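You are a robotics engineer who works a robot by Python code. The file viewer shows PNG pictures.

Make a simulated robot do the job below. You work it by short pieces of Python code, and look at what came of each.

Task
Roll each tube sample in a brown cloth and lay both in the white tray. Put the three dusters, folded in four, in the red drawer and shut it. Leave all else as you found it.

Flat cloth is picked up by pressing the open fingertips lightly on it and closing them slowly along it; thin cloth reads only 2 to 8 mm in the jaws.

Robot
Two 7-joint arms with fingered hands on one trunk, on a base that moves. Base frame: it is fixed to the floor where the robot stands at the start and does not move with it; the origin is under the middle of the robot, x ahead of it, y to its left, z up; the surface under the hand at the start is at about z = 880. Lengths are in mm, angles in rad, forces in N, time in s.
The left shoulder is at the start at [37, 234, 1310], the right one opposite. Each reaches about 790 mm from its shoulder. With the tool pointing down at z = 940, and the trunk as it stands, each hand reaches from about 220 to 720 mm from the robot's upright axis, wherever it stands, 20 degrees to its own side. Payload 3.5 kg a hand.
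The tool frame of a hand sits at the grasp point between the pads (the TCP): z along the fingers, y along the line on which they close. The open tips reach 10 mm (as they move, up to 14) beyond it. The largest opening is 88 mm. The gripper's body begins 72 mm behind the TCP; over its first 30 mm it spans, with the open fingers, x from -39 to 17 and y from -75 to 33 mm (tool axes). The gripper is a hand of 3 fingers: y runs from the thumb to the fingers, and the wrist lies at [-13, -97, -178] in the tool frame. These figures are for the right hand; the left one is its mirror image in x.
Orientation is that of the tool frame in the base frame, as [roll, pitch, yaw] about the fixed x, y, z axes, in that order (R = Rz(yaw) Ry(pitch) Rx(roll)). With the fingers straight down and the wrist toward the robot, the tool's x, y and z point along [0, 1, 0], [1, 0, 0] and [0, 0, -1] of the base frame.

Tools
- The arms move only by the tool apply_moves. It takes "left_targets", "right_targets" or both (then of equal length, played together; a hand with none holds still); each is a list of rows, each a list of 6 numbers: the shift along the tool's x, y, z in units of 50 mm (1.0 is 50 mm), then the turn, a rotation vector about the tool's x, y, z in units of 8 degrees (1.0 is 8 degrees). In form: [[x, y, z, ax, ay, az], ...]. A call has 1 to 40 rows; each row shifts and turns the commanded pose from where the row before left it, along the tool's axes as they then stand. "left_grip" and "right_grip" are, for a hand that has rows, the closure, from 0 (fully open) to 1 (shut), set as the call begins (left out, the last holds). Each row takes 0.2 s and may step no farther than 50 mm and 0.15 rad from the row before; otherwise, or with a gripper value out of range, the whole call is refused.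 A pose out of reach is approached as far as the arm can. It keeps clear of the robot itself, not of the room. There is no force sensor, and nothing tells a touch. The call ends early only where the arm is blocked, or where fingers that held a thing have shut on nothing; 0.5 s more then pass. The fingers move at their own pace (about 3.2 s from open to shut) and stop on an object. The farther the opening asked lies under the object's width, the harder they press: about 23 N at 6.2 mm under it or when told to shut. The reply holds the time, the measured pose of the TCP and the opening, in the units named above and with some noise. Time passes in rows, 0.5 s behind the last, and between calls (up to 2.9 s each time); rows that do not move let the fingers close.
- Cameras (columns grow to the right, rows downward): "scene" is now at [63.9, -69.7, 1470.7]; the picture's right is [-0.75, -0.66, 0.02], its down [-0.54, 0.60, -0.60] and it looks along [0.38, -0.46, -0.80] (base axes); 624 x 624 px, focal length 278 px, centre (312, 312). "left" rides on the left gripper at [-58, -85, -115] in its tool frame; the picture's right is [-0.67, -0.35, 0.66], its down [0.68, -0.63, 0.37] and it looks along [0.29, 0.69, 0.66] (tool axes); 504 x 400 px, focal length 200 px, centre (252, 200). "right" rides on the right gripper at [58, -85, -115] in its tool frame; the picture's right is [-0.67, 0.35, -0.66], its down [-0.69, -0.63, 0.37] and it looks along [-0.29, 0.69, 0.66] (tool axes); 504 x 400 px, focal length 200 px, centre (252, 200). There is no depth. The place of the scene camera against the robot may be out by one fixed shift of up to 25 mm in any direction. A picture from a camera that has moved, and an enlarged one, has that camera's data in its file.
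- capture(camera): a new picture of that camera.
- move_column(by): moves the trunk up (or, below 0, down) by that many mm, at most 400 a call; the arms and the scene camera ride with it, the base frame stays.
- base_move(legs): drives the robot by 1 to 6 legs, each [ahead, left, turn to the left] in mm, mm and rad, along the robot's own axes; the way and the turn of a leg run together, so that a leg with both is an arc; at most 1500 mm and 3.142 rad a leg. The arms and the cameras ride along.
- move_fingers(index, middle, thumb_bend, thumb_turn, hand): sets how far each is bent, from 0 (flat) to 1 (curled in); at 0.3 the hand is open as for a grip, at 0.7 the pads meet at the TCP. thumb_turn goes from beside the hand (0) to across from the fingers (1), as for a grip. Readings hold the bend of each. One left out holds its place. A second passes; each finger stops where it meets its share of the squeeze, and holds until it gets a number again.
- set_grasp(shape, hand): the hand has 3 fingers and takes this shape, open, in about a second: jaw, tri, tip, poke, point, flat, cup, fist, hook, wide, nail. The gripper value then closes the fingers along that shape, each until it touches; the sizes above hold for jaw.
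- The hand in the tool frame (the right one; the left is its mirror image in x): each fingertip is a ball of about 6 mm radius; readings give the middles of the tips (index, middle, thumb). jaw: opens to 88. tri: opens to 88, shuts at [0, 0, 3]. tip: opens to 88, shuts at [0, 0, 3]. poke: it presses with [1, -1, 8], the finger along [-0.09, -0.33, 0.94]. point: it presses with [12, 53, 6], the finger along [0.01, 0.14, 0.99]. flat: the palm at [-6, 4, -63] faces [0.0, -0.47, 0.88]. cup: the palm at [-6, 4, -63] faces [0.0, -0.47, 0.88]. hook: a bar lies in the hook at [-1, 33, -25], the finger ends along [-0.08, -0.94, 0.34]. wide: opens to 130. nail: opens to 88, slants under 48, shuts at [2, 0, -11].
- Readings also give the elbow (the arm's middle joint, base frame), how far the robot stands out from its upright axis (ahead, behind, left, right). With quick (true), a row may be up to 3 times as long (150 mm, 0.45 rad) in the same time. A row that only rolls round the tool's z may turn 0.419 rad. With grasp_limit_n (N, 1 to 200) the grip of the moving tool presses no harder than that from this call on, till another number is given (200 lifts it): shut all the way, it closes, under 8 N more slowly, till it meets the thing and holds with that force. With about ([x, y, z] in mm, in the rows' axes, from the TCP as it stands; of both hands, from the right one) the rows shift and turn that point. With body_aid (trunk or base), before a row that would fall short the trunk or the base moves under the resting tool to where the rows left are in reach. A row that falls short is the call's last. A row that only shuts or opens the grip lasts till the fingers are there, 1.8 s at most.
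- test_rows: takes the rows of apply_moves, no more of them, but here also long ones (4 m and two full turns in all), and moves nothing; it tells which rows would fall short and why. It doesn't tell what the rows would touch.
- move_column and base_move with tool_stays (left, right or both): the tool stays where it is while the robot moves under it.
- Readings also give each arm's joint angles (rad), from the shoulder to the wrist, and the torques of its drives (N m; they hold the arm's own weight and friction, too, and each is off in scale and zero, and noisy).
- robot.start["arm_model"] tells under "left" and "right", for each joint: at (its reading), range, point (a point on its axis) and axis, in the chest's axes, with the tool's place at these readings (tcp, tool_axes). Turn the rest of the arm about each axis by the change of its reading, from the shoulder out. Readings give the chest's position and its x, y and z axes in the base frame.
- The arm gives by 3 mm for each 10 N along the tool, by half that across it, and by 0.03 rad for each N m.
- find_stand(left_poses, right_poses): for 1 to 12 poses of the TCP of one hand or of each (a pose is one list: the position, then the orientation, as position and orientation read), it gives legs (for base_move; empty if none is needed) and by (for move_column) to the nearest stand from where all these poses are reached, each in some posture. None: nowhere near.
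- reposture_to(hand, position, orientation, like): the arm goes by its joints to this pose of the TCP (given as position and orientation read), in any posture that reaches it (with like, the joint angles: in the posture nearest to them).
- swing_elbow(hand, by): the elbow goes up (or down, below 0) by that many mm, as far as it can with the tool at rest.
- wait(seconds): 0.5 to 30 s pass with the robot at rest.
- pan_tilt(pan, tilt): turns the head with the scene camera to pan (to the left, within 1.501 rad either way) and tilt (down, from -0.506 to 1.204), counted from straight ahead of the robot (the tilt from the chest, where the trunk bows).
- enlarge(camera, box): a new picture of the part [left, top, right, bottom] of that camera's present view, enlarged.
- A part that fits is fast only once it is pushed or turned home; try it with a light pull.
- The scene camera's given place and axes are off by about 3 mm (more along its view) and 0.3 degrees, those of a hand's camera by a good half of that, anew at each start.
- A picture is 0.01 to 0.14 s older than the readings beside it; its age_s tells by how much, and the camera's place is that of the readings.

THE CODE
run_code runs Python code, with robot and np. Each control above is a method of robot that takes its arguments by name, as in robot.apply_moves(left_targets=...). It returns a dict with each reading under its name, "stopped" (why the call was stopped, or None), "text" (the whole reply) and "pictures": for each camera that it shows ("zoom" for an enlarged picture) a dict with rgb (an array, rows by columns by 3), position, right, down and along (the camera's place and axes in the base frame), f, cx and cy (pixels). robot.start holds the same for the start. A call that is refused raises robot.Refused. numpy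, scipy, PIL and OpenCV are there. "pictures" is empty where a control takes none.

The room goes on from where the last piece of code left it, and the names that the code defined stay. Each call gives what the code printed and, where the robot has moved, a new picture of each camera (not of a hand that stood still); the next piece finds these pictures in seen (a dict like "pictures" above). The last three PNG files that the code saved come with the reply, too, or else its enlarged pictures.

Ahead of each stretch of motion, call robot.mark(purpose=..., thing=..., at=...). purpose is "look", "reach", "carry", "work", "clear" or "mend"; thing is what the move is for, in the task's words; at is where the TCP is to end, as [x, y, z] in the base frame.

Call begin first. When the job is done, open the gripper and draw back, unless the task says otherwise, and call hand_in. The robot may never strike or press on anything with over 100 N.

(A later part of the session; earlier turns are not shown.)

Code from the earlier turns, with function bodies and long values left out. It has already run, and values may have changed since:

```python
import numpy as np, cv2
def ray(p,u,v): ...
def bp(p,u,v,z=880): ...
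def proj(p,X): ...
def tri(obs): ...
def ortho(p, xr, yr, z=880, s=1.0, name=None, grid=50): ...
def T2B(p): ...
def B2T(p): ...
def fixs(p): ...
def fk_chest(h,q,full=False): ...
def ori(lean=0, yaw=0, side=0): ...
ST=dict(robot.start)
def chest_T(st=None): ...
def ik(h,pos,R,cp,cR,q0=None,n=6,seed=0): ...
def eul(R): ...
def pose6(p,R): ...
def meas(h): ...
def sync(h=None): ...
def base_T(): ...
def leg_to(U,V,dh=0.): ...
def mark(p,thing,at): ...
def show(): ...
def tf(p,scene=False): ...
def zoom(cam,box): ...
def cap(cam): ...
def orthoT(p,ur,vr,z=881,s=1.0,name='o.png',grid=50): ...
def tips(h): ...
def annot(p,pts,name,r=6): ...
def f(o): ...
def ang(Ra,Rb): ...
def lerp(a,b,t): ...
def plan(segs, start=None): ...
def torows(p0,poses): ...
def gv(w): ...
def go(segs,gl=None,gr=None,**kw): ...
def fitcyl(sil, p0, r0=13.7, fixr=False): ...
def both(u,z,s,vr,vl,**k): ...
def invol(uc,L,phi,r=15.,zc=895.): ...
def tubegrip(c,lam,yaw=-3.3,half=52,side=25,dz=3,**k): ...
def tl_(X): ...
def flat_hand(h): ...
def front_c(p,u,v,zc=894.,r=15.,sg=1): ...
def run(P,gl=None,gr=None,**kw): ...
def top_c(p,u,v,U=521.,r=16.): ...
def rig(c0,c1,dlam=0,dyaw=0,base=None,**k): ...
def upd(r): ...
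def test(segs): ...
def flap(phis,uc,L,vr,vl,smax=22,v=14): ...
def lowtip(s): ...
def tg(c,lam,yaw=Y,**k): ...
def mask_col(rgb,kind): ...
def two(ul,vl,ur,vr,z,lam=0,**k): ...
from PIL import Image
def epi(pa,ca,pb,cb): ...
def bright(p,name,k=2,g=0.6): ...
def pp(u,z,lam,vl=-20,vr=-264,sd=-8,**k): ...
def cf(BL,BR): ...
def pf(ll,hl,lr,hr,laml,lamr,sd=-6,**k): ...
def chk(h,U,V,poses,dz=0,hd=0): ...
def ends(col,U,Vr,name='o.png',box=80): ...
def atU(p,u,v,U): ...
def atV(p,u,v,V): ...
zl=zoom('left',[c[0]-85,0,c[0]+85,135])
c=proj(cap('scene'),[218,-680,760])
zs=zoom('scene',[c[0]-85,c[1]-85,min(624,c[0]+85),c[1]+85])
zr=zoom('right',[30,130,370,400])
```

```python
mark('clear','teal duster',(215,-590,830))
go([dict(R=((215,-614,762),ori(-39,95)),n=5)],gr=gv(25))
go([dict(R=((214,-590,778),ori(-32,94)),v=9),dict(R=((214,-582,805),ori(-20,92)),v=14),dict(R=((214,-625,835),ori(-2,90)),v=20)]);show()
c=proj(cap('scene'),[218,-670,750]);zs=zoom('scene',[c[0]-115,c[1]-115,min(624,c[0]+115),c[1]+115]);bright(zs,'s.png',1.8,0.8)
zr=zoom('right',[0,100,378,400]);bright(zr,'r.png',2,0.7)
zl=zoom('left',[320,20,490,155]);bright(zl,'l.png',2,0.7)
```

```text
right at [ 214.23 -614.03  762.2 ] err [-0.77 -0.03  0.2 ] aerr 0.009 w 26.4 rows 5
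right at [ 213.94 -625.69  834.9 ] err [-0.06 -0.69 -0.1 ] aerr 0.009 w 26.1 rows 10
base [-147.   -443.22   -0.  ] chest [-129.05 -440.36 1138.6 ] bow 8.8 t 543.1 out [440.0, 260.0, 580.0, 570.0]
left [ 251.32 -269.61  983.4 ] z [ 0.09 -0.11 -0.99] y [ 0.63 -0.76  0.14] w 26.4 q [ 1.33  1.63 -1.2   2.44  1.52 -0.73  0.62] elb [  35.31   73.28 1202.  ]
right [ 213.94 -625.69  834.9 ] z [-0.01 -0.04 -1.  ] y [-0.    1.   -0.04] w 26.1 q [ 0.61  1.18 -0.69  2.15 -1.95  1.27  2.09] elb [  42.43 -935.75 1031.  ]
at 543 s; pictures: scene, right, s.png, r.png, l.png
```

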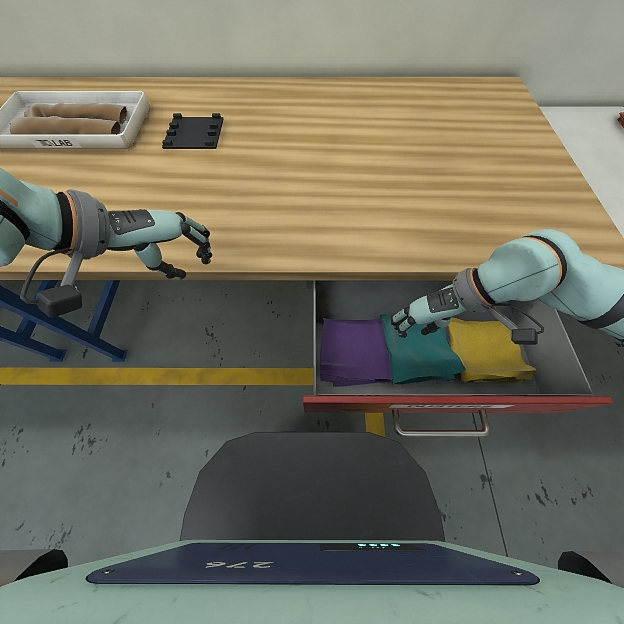

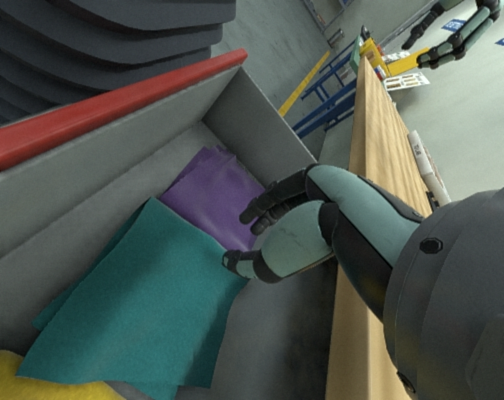

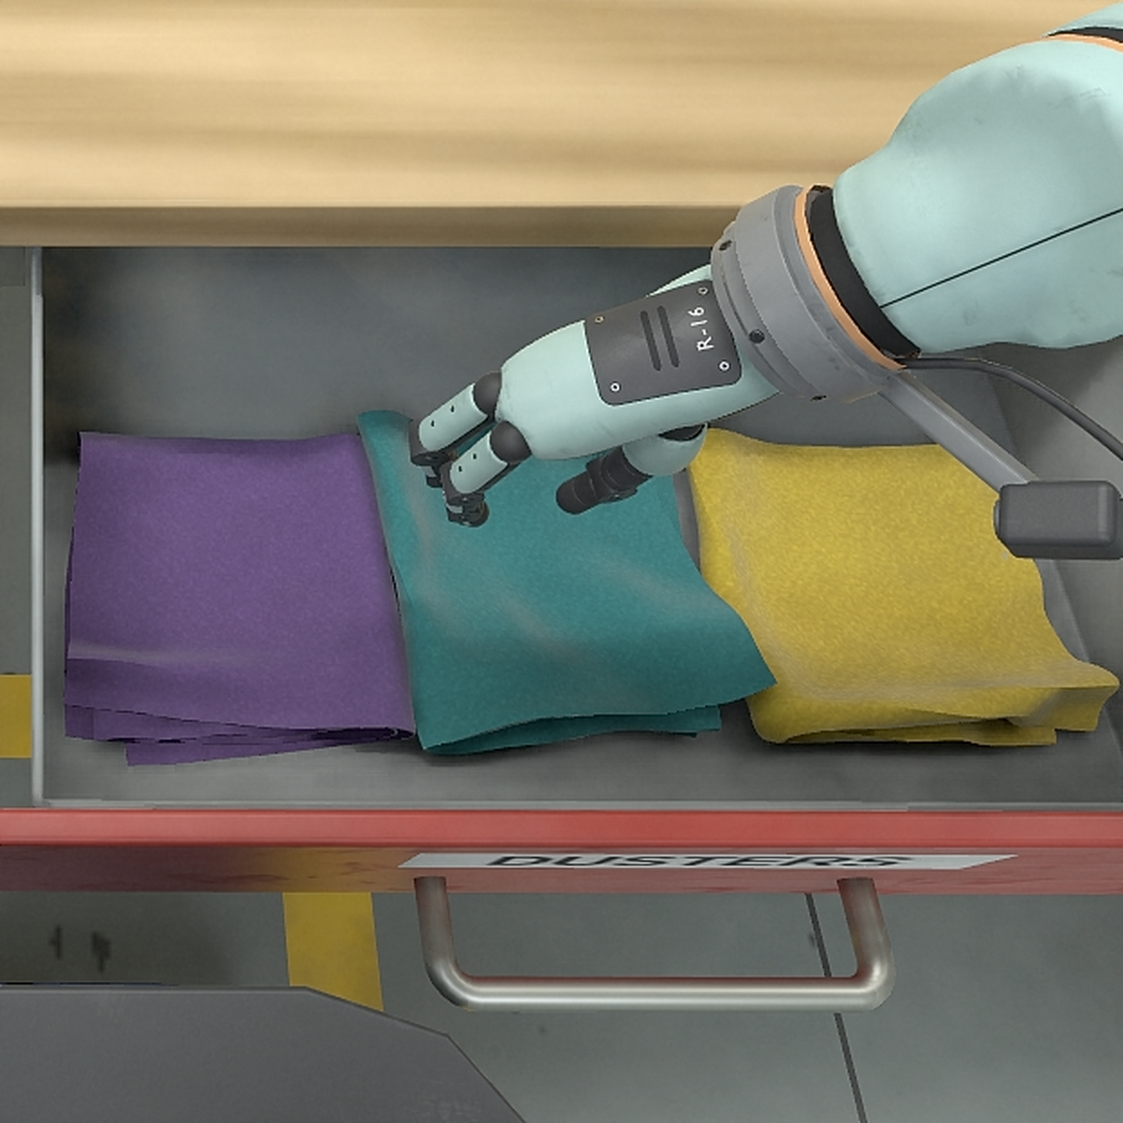

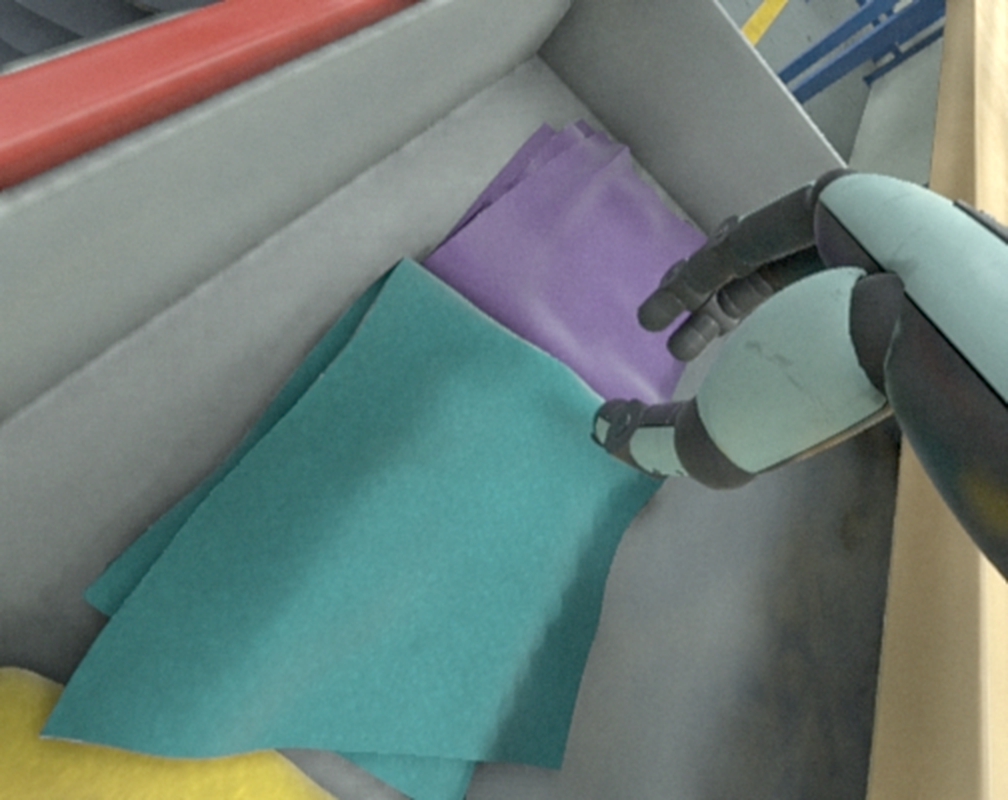

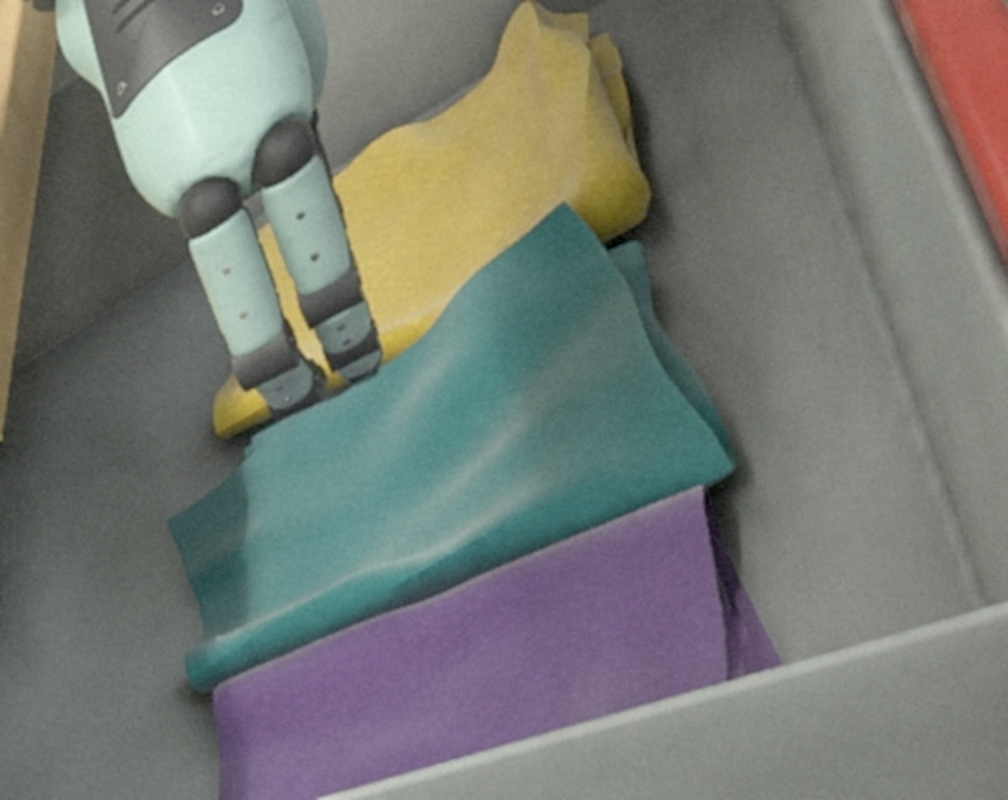

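```python
RC=ori(48,5)
segs=[dict(R=((200,-680,905),ori(8,70)),v=35),dict(R=((95,-775,910),ori(30,30)),v=35),dict(R=((42,-795,880),ori(42,12)),v=30),dict(R=((45,-795,795),RC),v=30)]
test(segs+[dict(R=((150,-795,795),RC)),dict(R=((296,-795,795),RC)),dict(R=((230,-795,830),RC))])
print(np.array(ST['right_fingertips'])@RC.T)
```

```text
['every row is in reach']
[[ 14.21   6.97  11.47]
 [ 15.36  -7.69  12.66]
 [-10.96  -0.96 -15.66]]
at 543 s; pictures: scene
```

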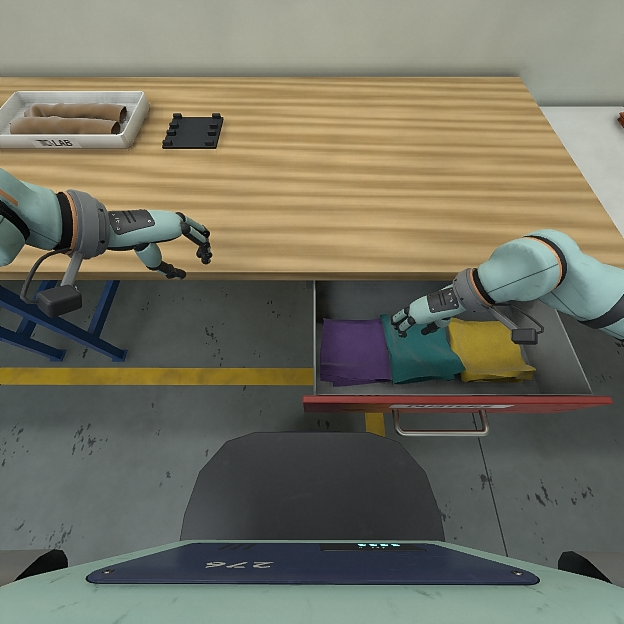

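```python
mark('reach','red drawer',(60,-795,795))
go(segs);show();print(tips('right'))
c=proj(cap('scene'),[218,-670,740]);zs=zoom('scene',[c[0]-120,c[1]-120,min(624,c[0]+120),c[1]+120]);orthoT(zs,(90,350),(-920,-420),738,2.4,'o.png',50)
```

```text
right at [  44.77 -794.97  796.6 ] err [-0.23  0.03  1.6 ] aerr 0.005 w 26.1 rows 16
base [-147.   -443.22   -0.  ] chest [-130.63 -439.57 1139.  ] bow 8.7 t 546.8 out [440.0, 280.0, 580.0, 440.0]
left [ 251.29 -268.98  983.7 ] z [ 0.09 -0.11 -0.99] y [ 0.63 -0.76  0.14] w 26.4 q [ 1.33  1.62 -1.2   2.44  1.52 -0.73  0.62] elb [  36.6   72.7 1202. ]
right [  44.77 -794.97  796.6 ] z [ 0.74  0.06 -0.67] y [0.67 0.06 0.74] w 26.1 q [-0.92 -0.03  0.4   2.13 -1.07  0.89  0.93] elb [-349.66 -654.49  965.  ]
[[  59.04 -788.01  808.  ]
 [  60.15 -802.66  809.24]
 [  33.76 -795.95  780.98]]
at 547 s; pictures: scene, right, o.png
```

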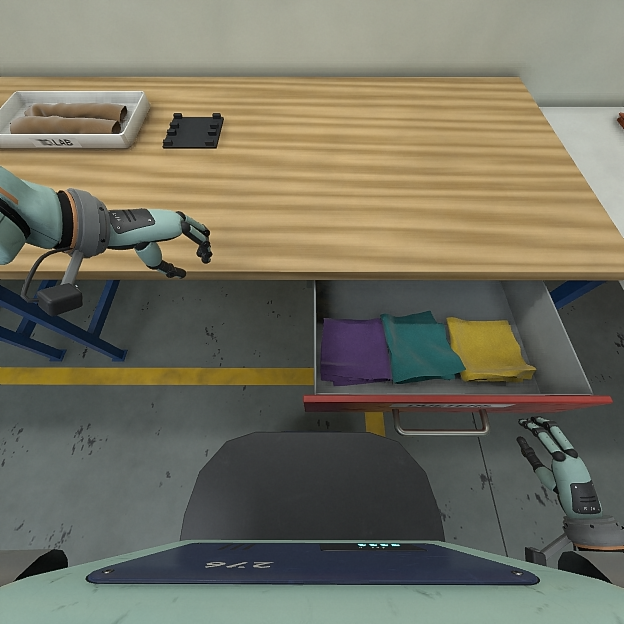

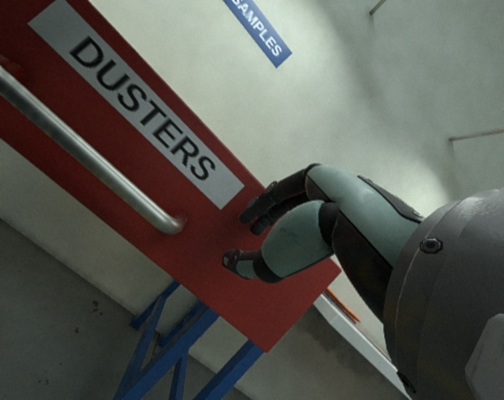

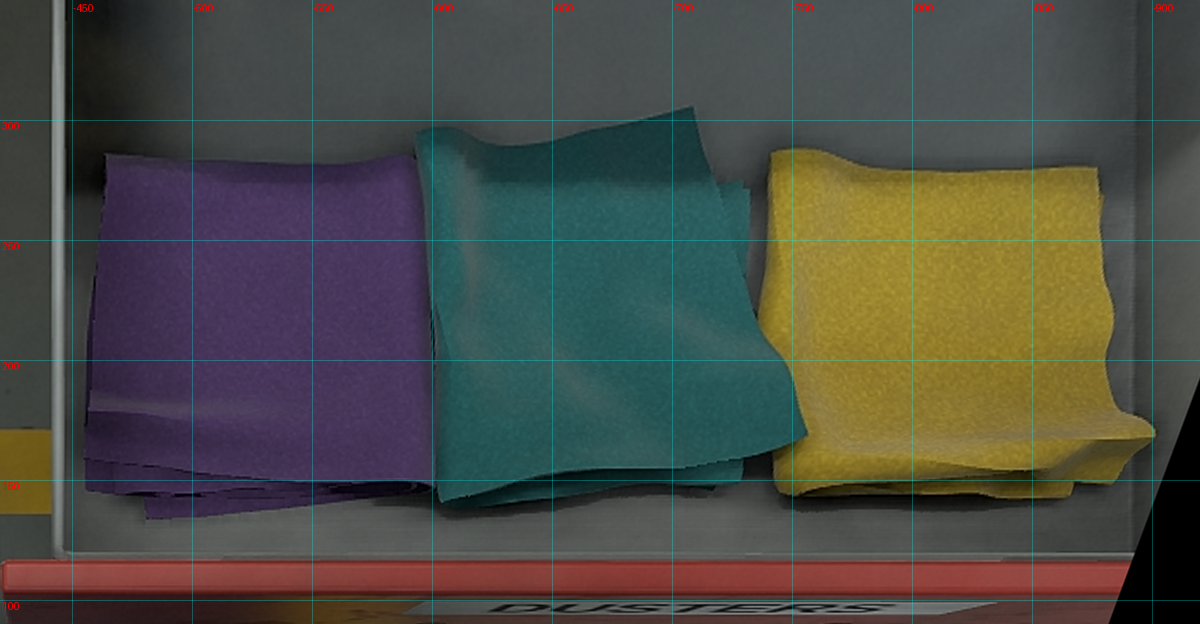

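```python
S=cap('scene');c=proj(S,[225,-670,738]);z1=zoom('scene',[c[0]-52,c[1]-52,c[0]+52,c[1]+52]);im=ortho(z1,(120,330),(-770,-580),735,4.5,'o.png',25)
a=np.array(Image.open('o.png').convert('RGB'));Image.fromarray(np.clip((a/255.)**0.7*300,0,255).astype(np.uint8)).save('o.png')
z2=zoom('scene',[0,50,160,210]);bright(z2,'s.png',1.6,0.9)
zl=zoom('left',[335,40,470,147]);bright(zl,'l.png',2,0.7)
for col in('purple','teal','yellow'):
    o=ortho(zs,(120,330),(-905,-440),738,2);m=mask_col(o,col);print(col,'area share',round(float((m>0).sum())/4/283**2,3))
```

```text
purple area share 0.247
teal area share 0.253
code107:4: RuntimeWarning: divide by zero encountered in divide
  if kind=='yellow': m=(B_/s<0.17)&(G_/R_>0.8)&(R_>G_)
yellow area share 0.192
at 547 s; pictures: o.png, s.png, l.png
```

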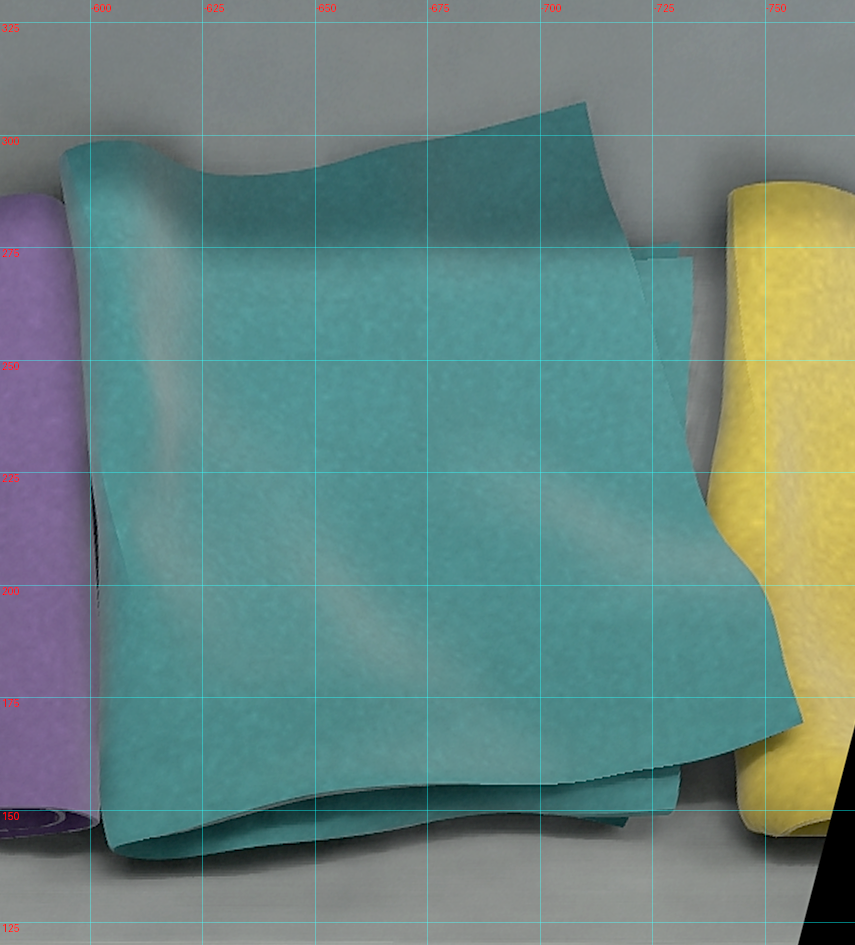

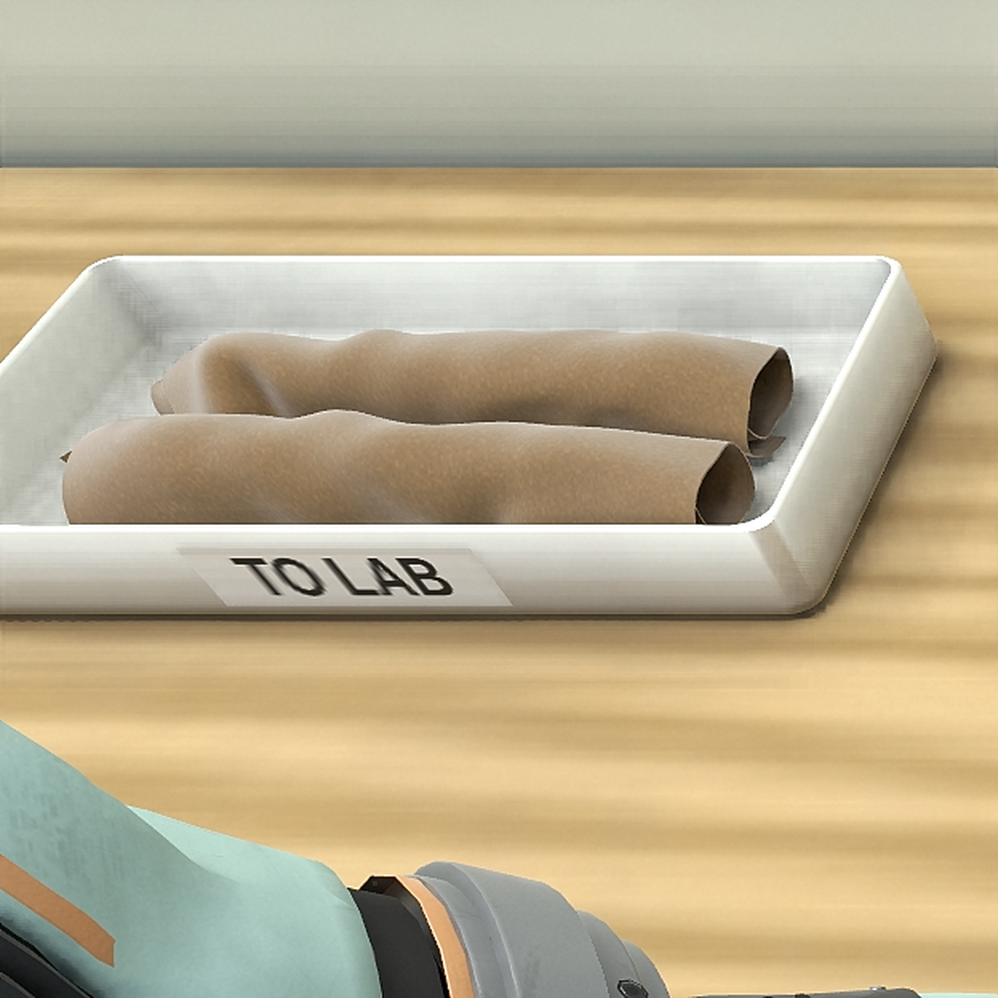

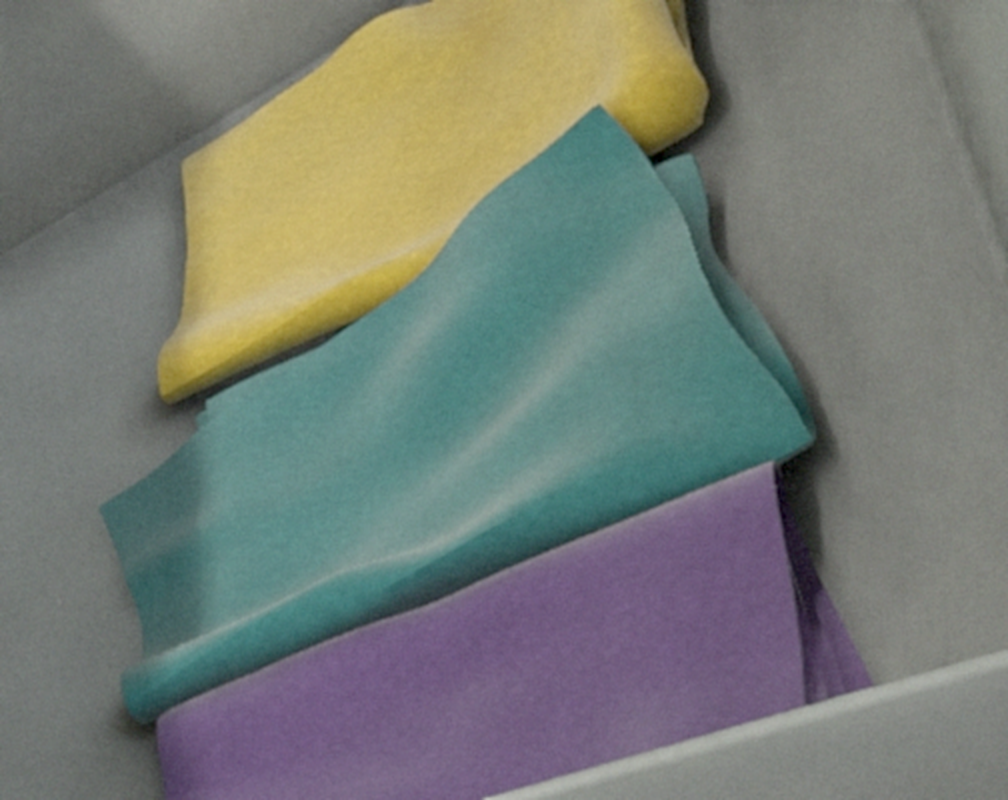

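```python
mark('work','red drawer',(294,-795,795))
go([dict(R=((64,-795,795),RC),v=10),dict(R=((85,-795,795),RC),v=10),dict(R=((255,-795,795),RC),v=17),dict(R=((286,-795,795),RC),v=8)]);show();print(tips('right'))
S=cap('scene');c=proj(S,[300,-670,790]);z1=zoom('scene',[c[0]-75,c[1]-75,c[0]+75,c[1]+75]);annot(z1,[(314.4,-591,766),(314.4,-751.5,766),(275.3,-640,766),(275.3,-700,766)],'s.png')
```

```text
right at [ 284.93 -795.99  795.3 ] err [-1.07 -0.99  0.3 ] aerr 0.006 w 25.5 rows 19
base [-147.   -443.22   -0.  ] chest [-130.16 -440.25 1138.4 ] bow 8.7 t 551.1 out [460.0, 260.0, 580.0, 460.0]
left [ 251.32 -269.61  983.4 ] z [ 0.09 -0.11 -0.99] y [ 0.63 -0.76  0.14] w 26.4 q [ 1.34  1.63 -1.2   2.44  1.53 -0.73  0.62] elb [  36.6   72.7 1202. ]
right [ 284.93 -795.99  795.3 ] z [ 0.74  0.06 -0.67] y [0.67 0.06 0.74] w 25.5 q [-0.3   0.55  0.03  1.96 -0.92 -0.01  1.45] elb [-194.15 -836.16  895.  ]
[[ 299.21 -789.06  806.71]
 [ 301.75 -803.4   806.73]
 [ 273.92 -796.93  779.68]]
at 551 s; pictures: scene, right, s.png
```

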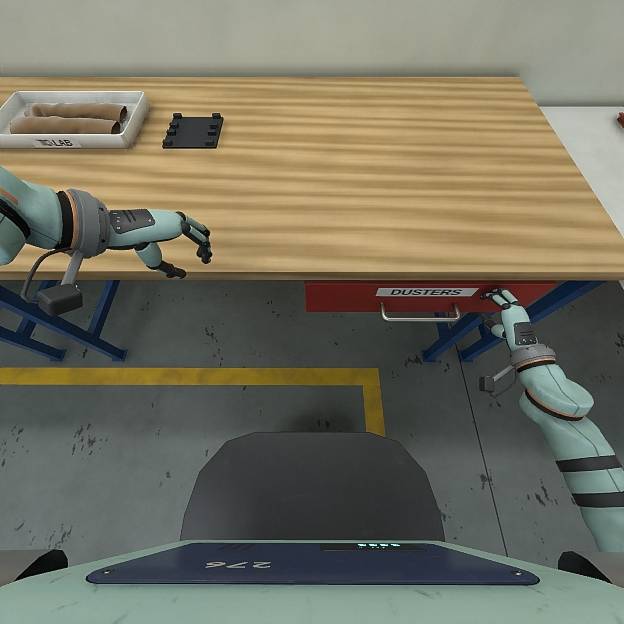

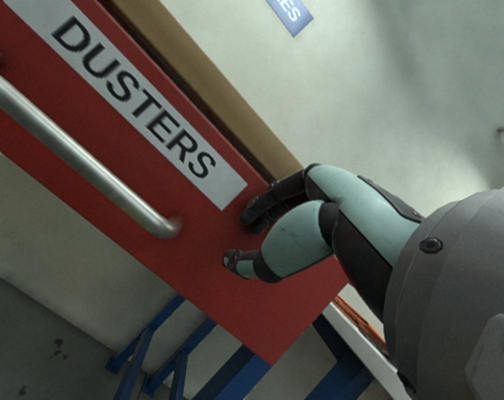

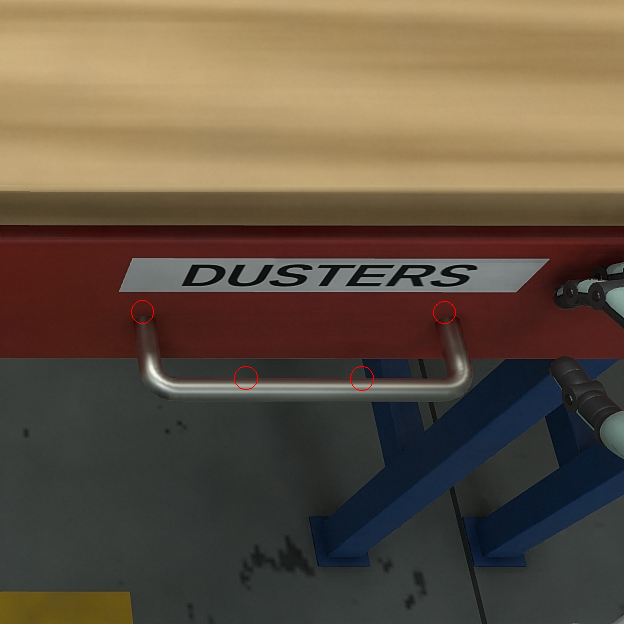

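```python
go([dict(R=((296,-795,795),RC),v=3.5)]);print(tips('right'))
z1=zoom('scene',[c[0]-75,c[1]-75,c[0]+75,c[1]+75]);annot(z1,[(314.4,-591,766),(314.4,-751.5,766),(275.3,-640,766),(275.3,-700,766)],'s.png')
```

```text
right at [ 292.81 -795.89  796.9 ] err [-3.19 -0.89  1.9 ] aerr 0.008 w 25.5 rows 3
[[ 307.01 -788.95  808.39]
 [ 305.84 -804.19  808.62]
 [ 281.91 -796.86  781.2 ]]
at 552 s; pictures: scene, right, s.png
```

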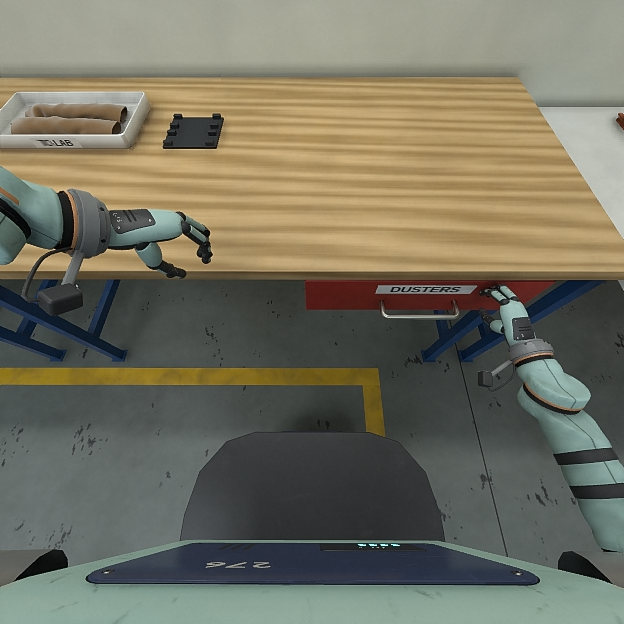

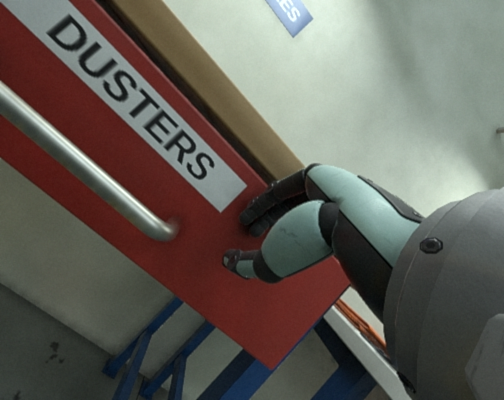

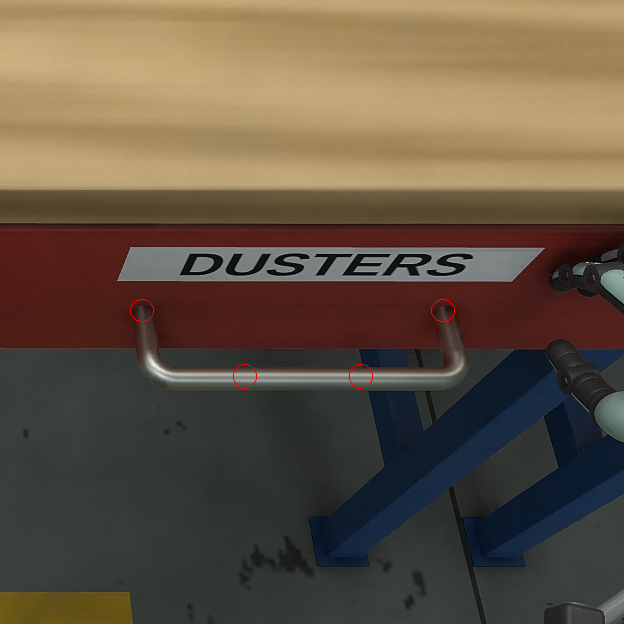

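```python
mark('clear','red drawer',(190,-795,880))
go([dict(R=((262,-795,800),RC),v=18)])
segs=[dict(L=((235,-265,995),None),R=((195,-800,875),ori(40,8)),v=16,n=8)]
go(segs,gl=0.0,gr=0.0);show()
z1=zoom('scene',[c[0]-75,c[1]-75,c[0]+75,c[1]+75]);annot(z1,[(314.4,-591,766),(314.4,-751.5,766),(275.3,-640,766),(275.3,-700,766)],'s.png')
```

```text
right at [ 261.16 -795.91  800.9 ] err [-0.84 -0.91  0.9 ] aerr 0.007 w 26.1 rows 2
left at [ 236.9  -264.59  994.  ] err [ 1.9   0.41 -1.  ] aerr 0.005 w 81.5 rows 8
right at [ 194.56 -800.2   875.  ] err [-0.44 -0.2   0.  ] aerr 0.007 w 80.9 rows 8
base [-147.   -443.22   -0.  ] chest [-130.66 -440.33 1139.1 ] bow 8.7 t 555.1 out [440.0, 260.0, 590.0, 560.0]
left [ 236.9  -264.59  994.  ] z [ 0.09 -0.11 -0.99] y [ 0.63 -0.76  0.14] w 81.5 q [ 1.35  1.69 -1.18  2.49  1.57 -0.72  0.6 ] elb [  20.32   76.15 1212.  ]
right [ 194.56 -800.2   875.  ] z [ 0.63  0.09 -0.77] y [0.76 0.11 0.64] w 80.9 q [-0.72  0.98  0.16  2.38 -0.64 -0.26  1.66] elb [-253.06 -920.53 1036.  ]
at 555 s; pictures: scene, right, left, s.png
```

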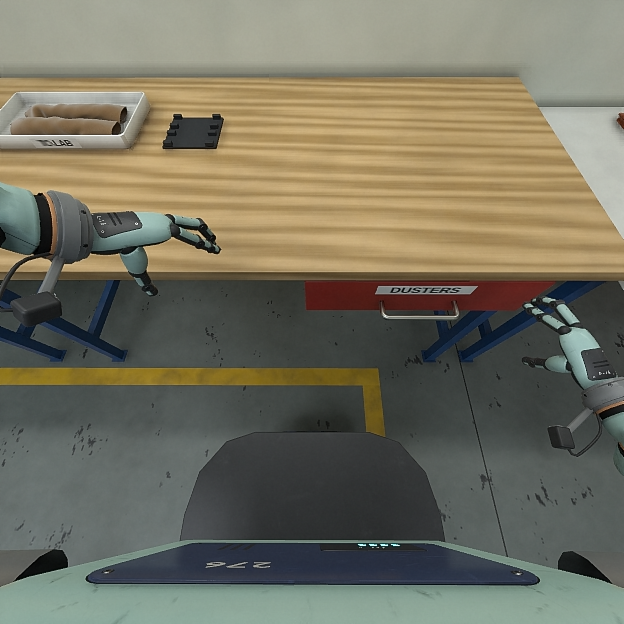

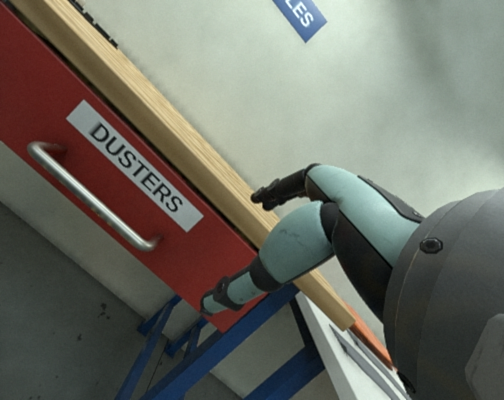

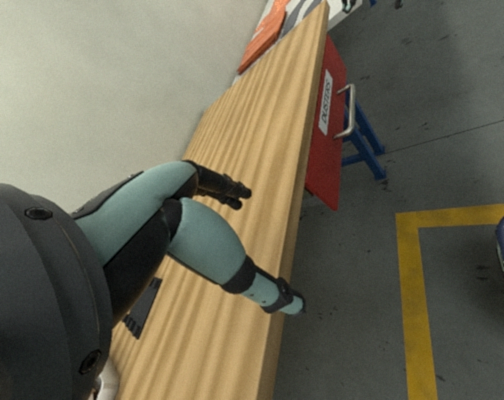

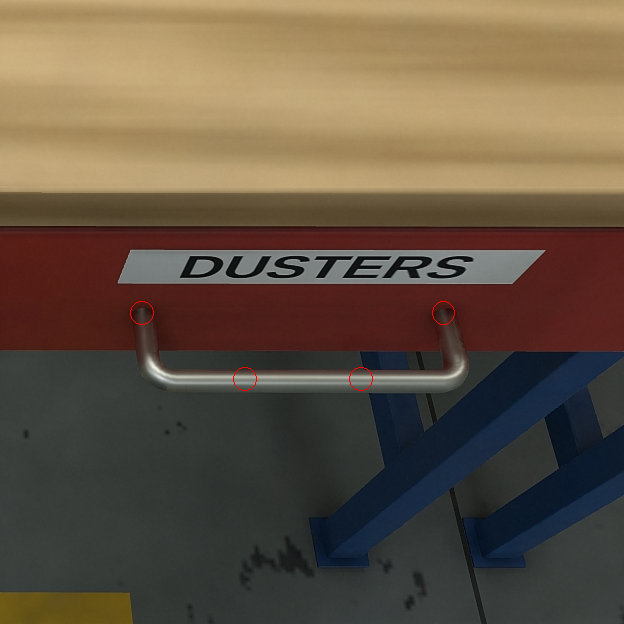

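Request:
hand_in()

```text
Handed in.
```

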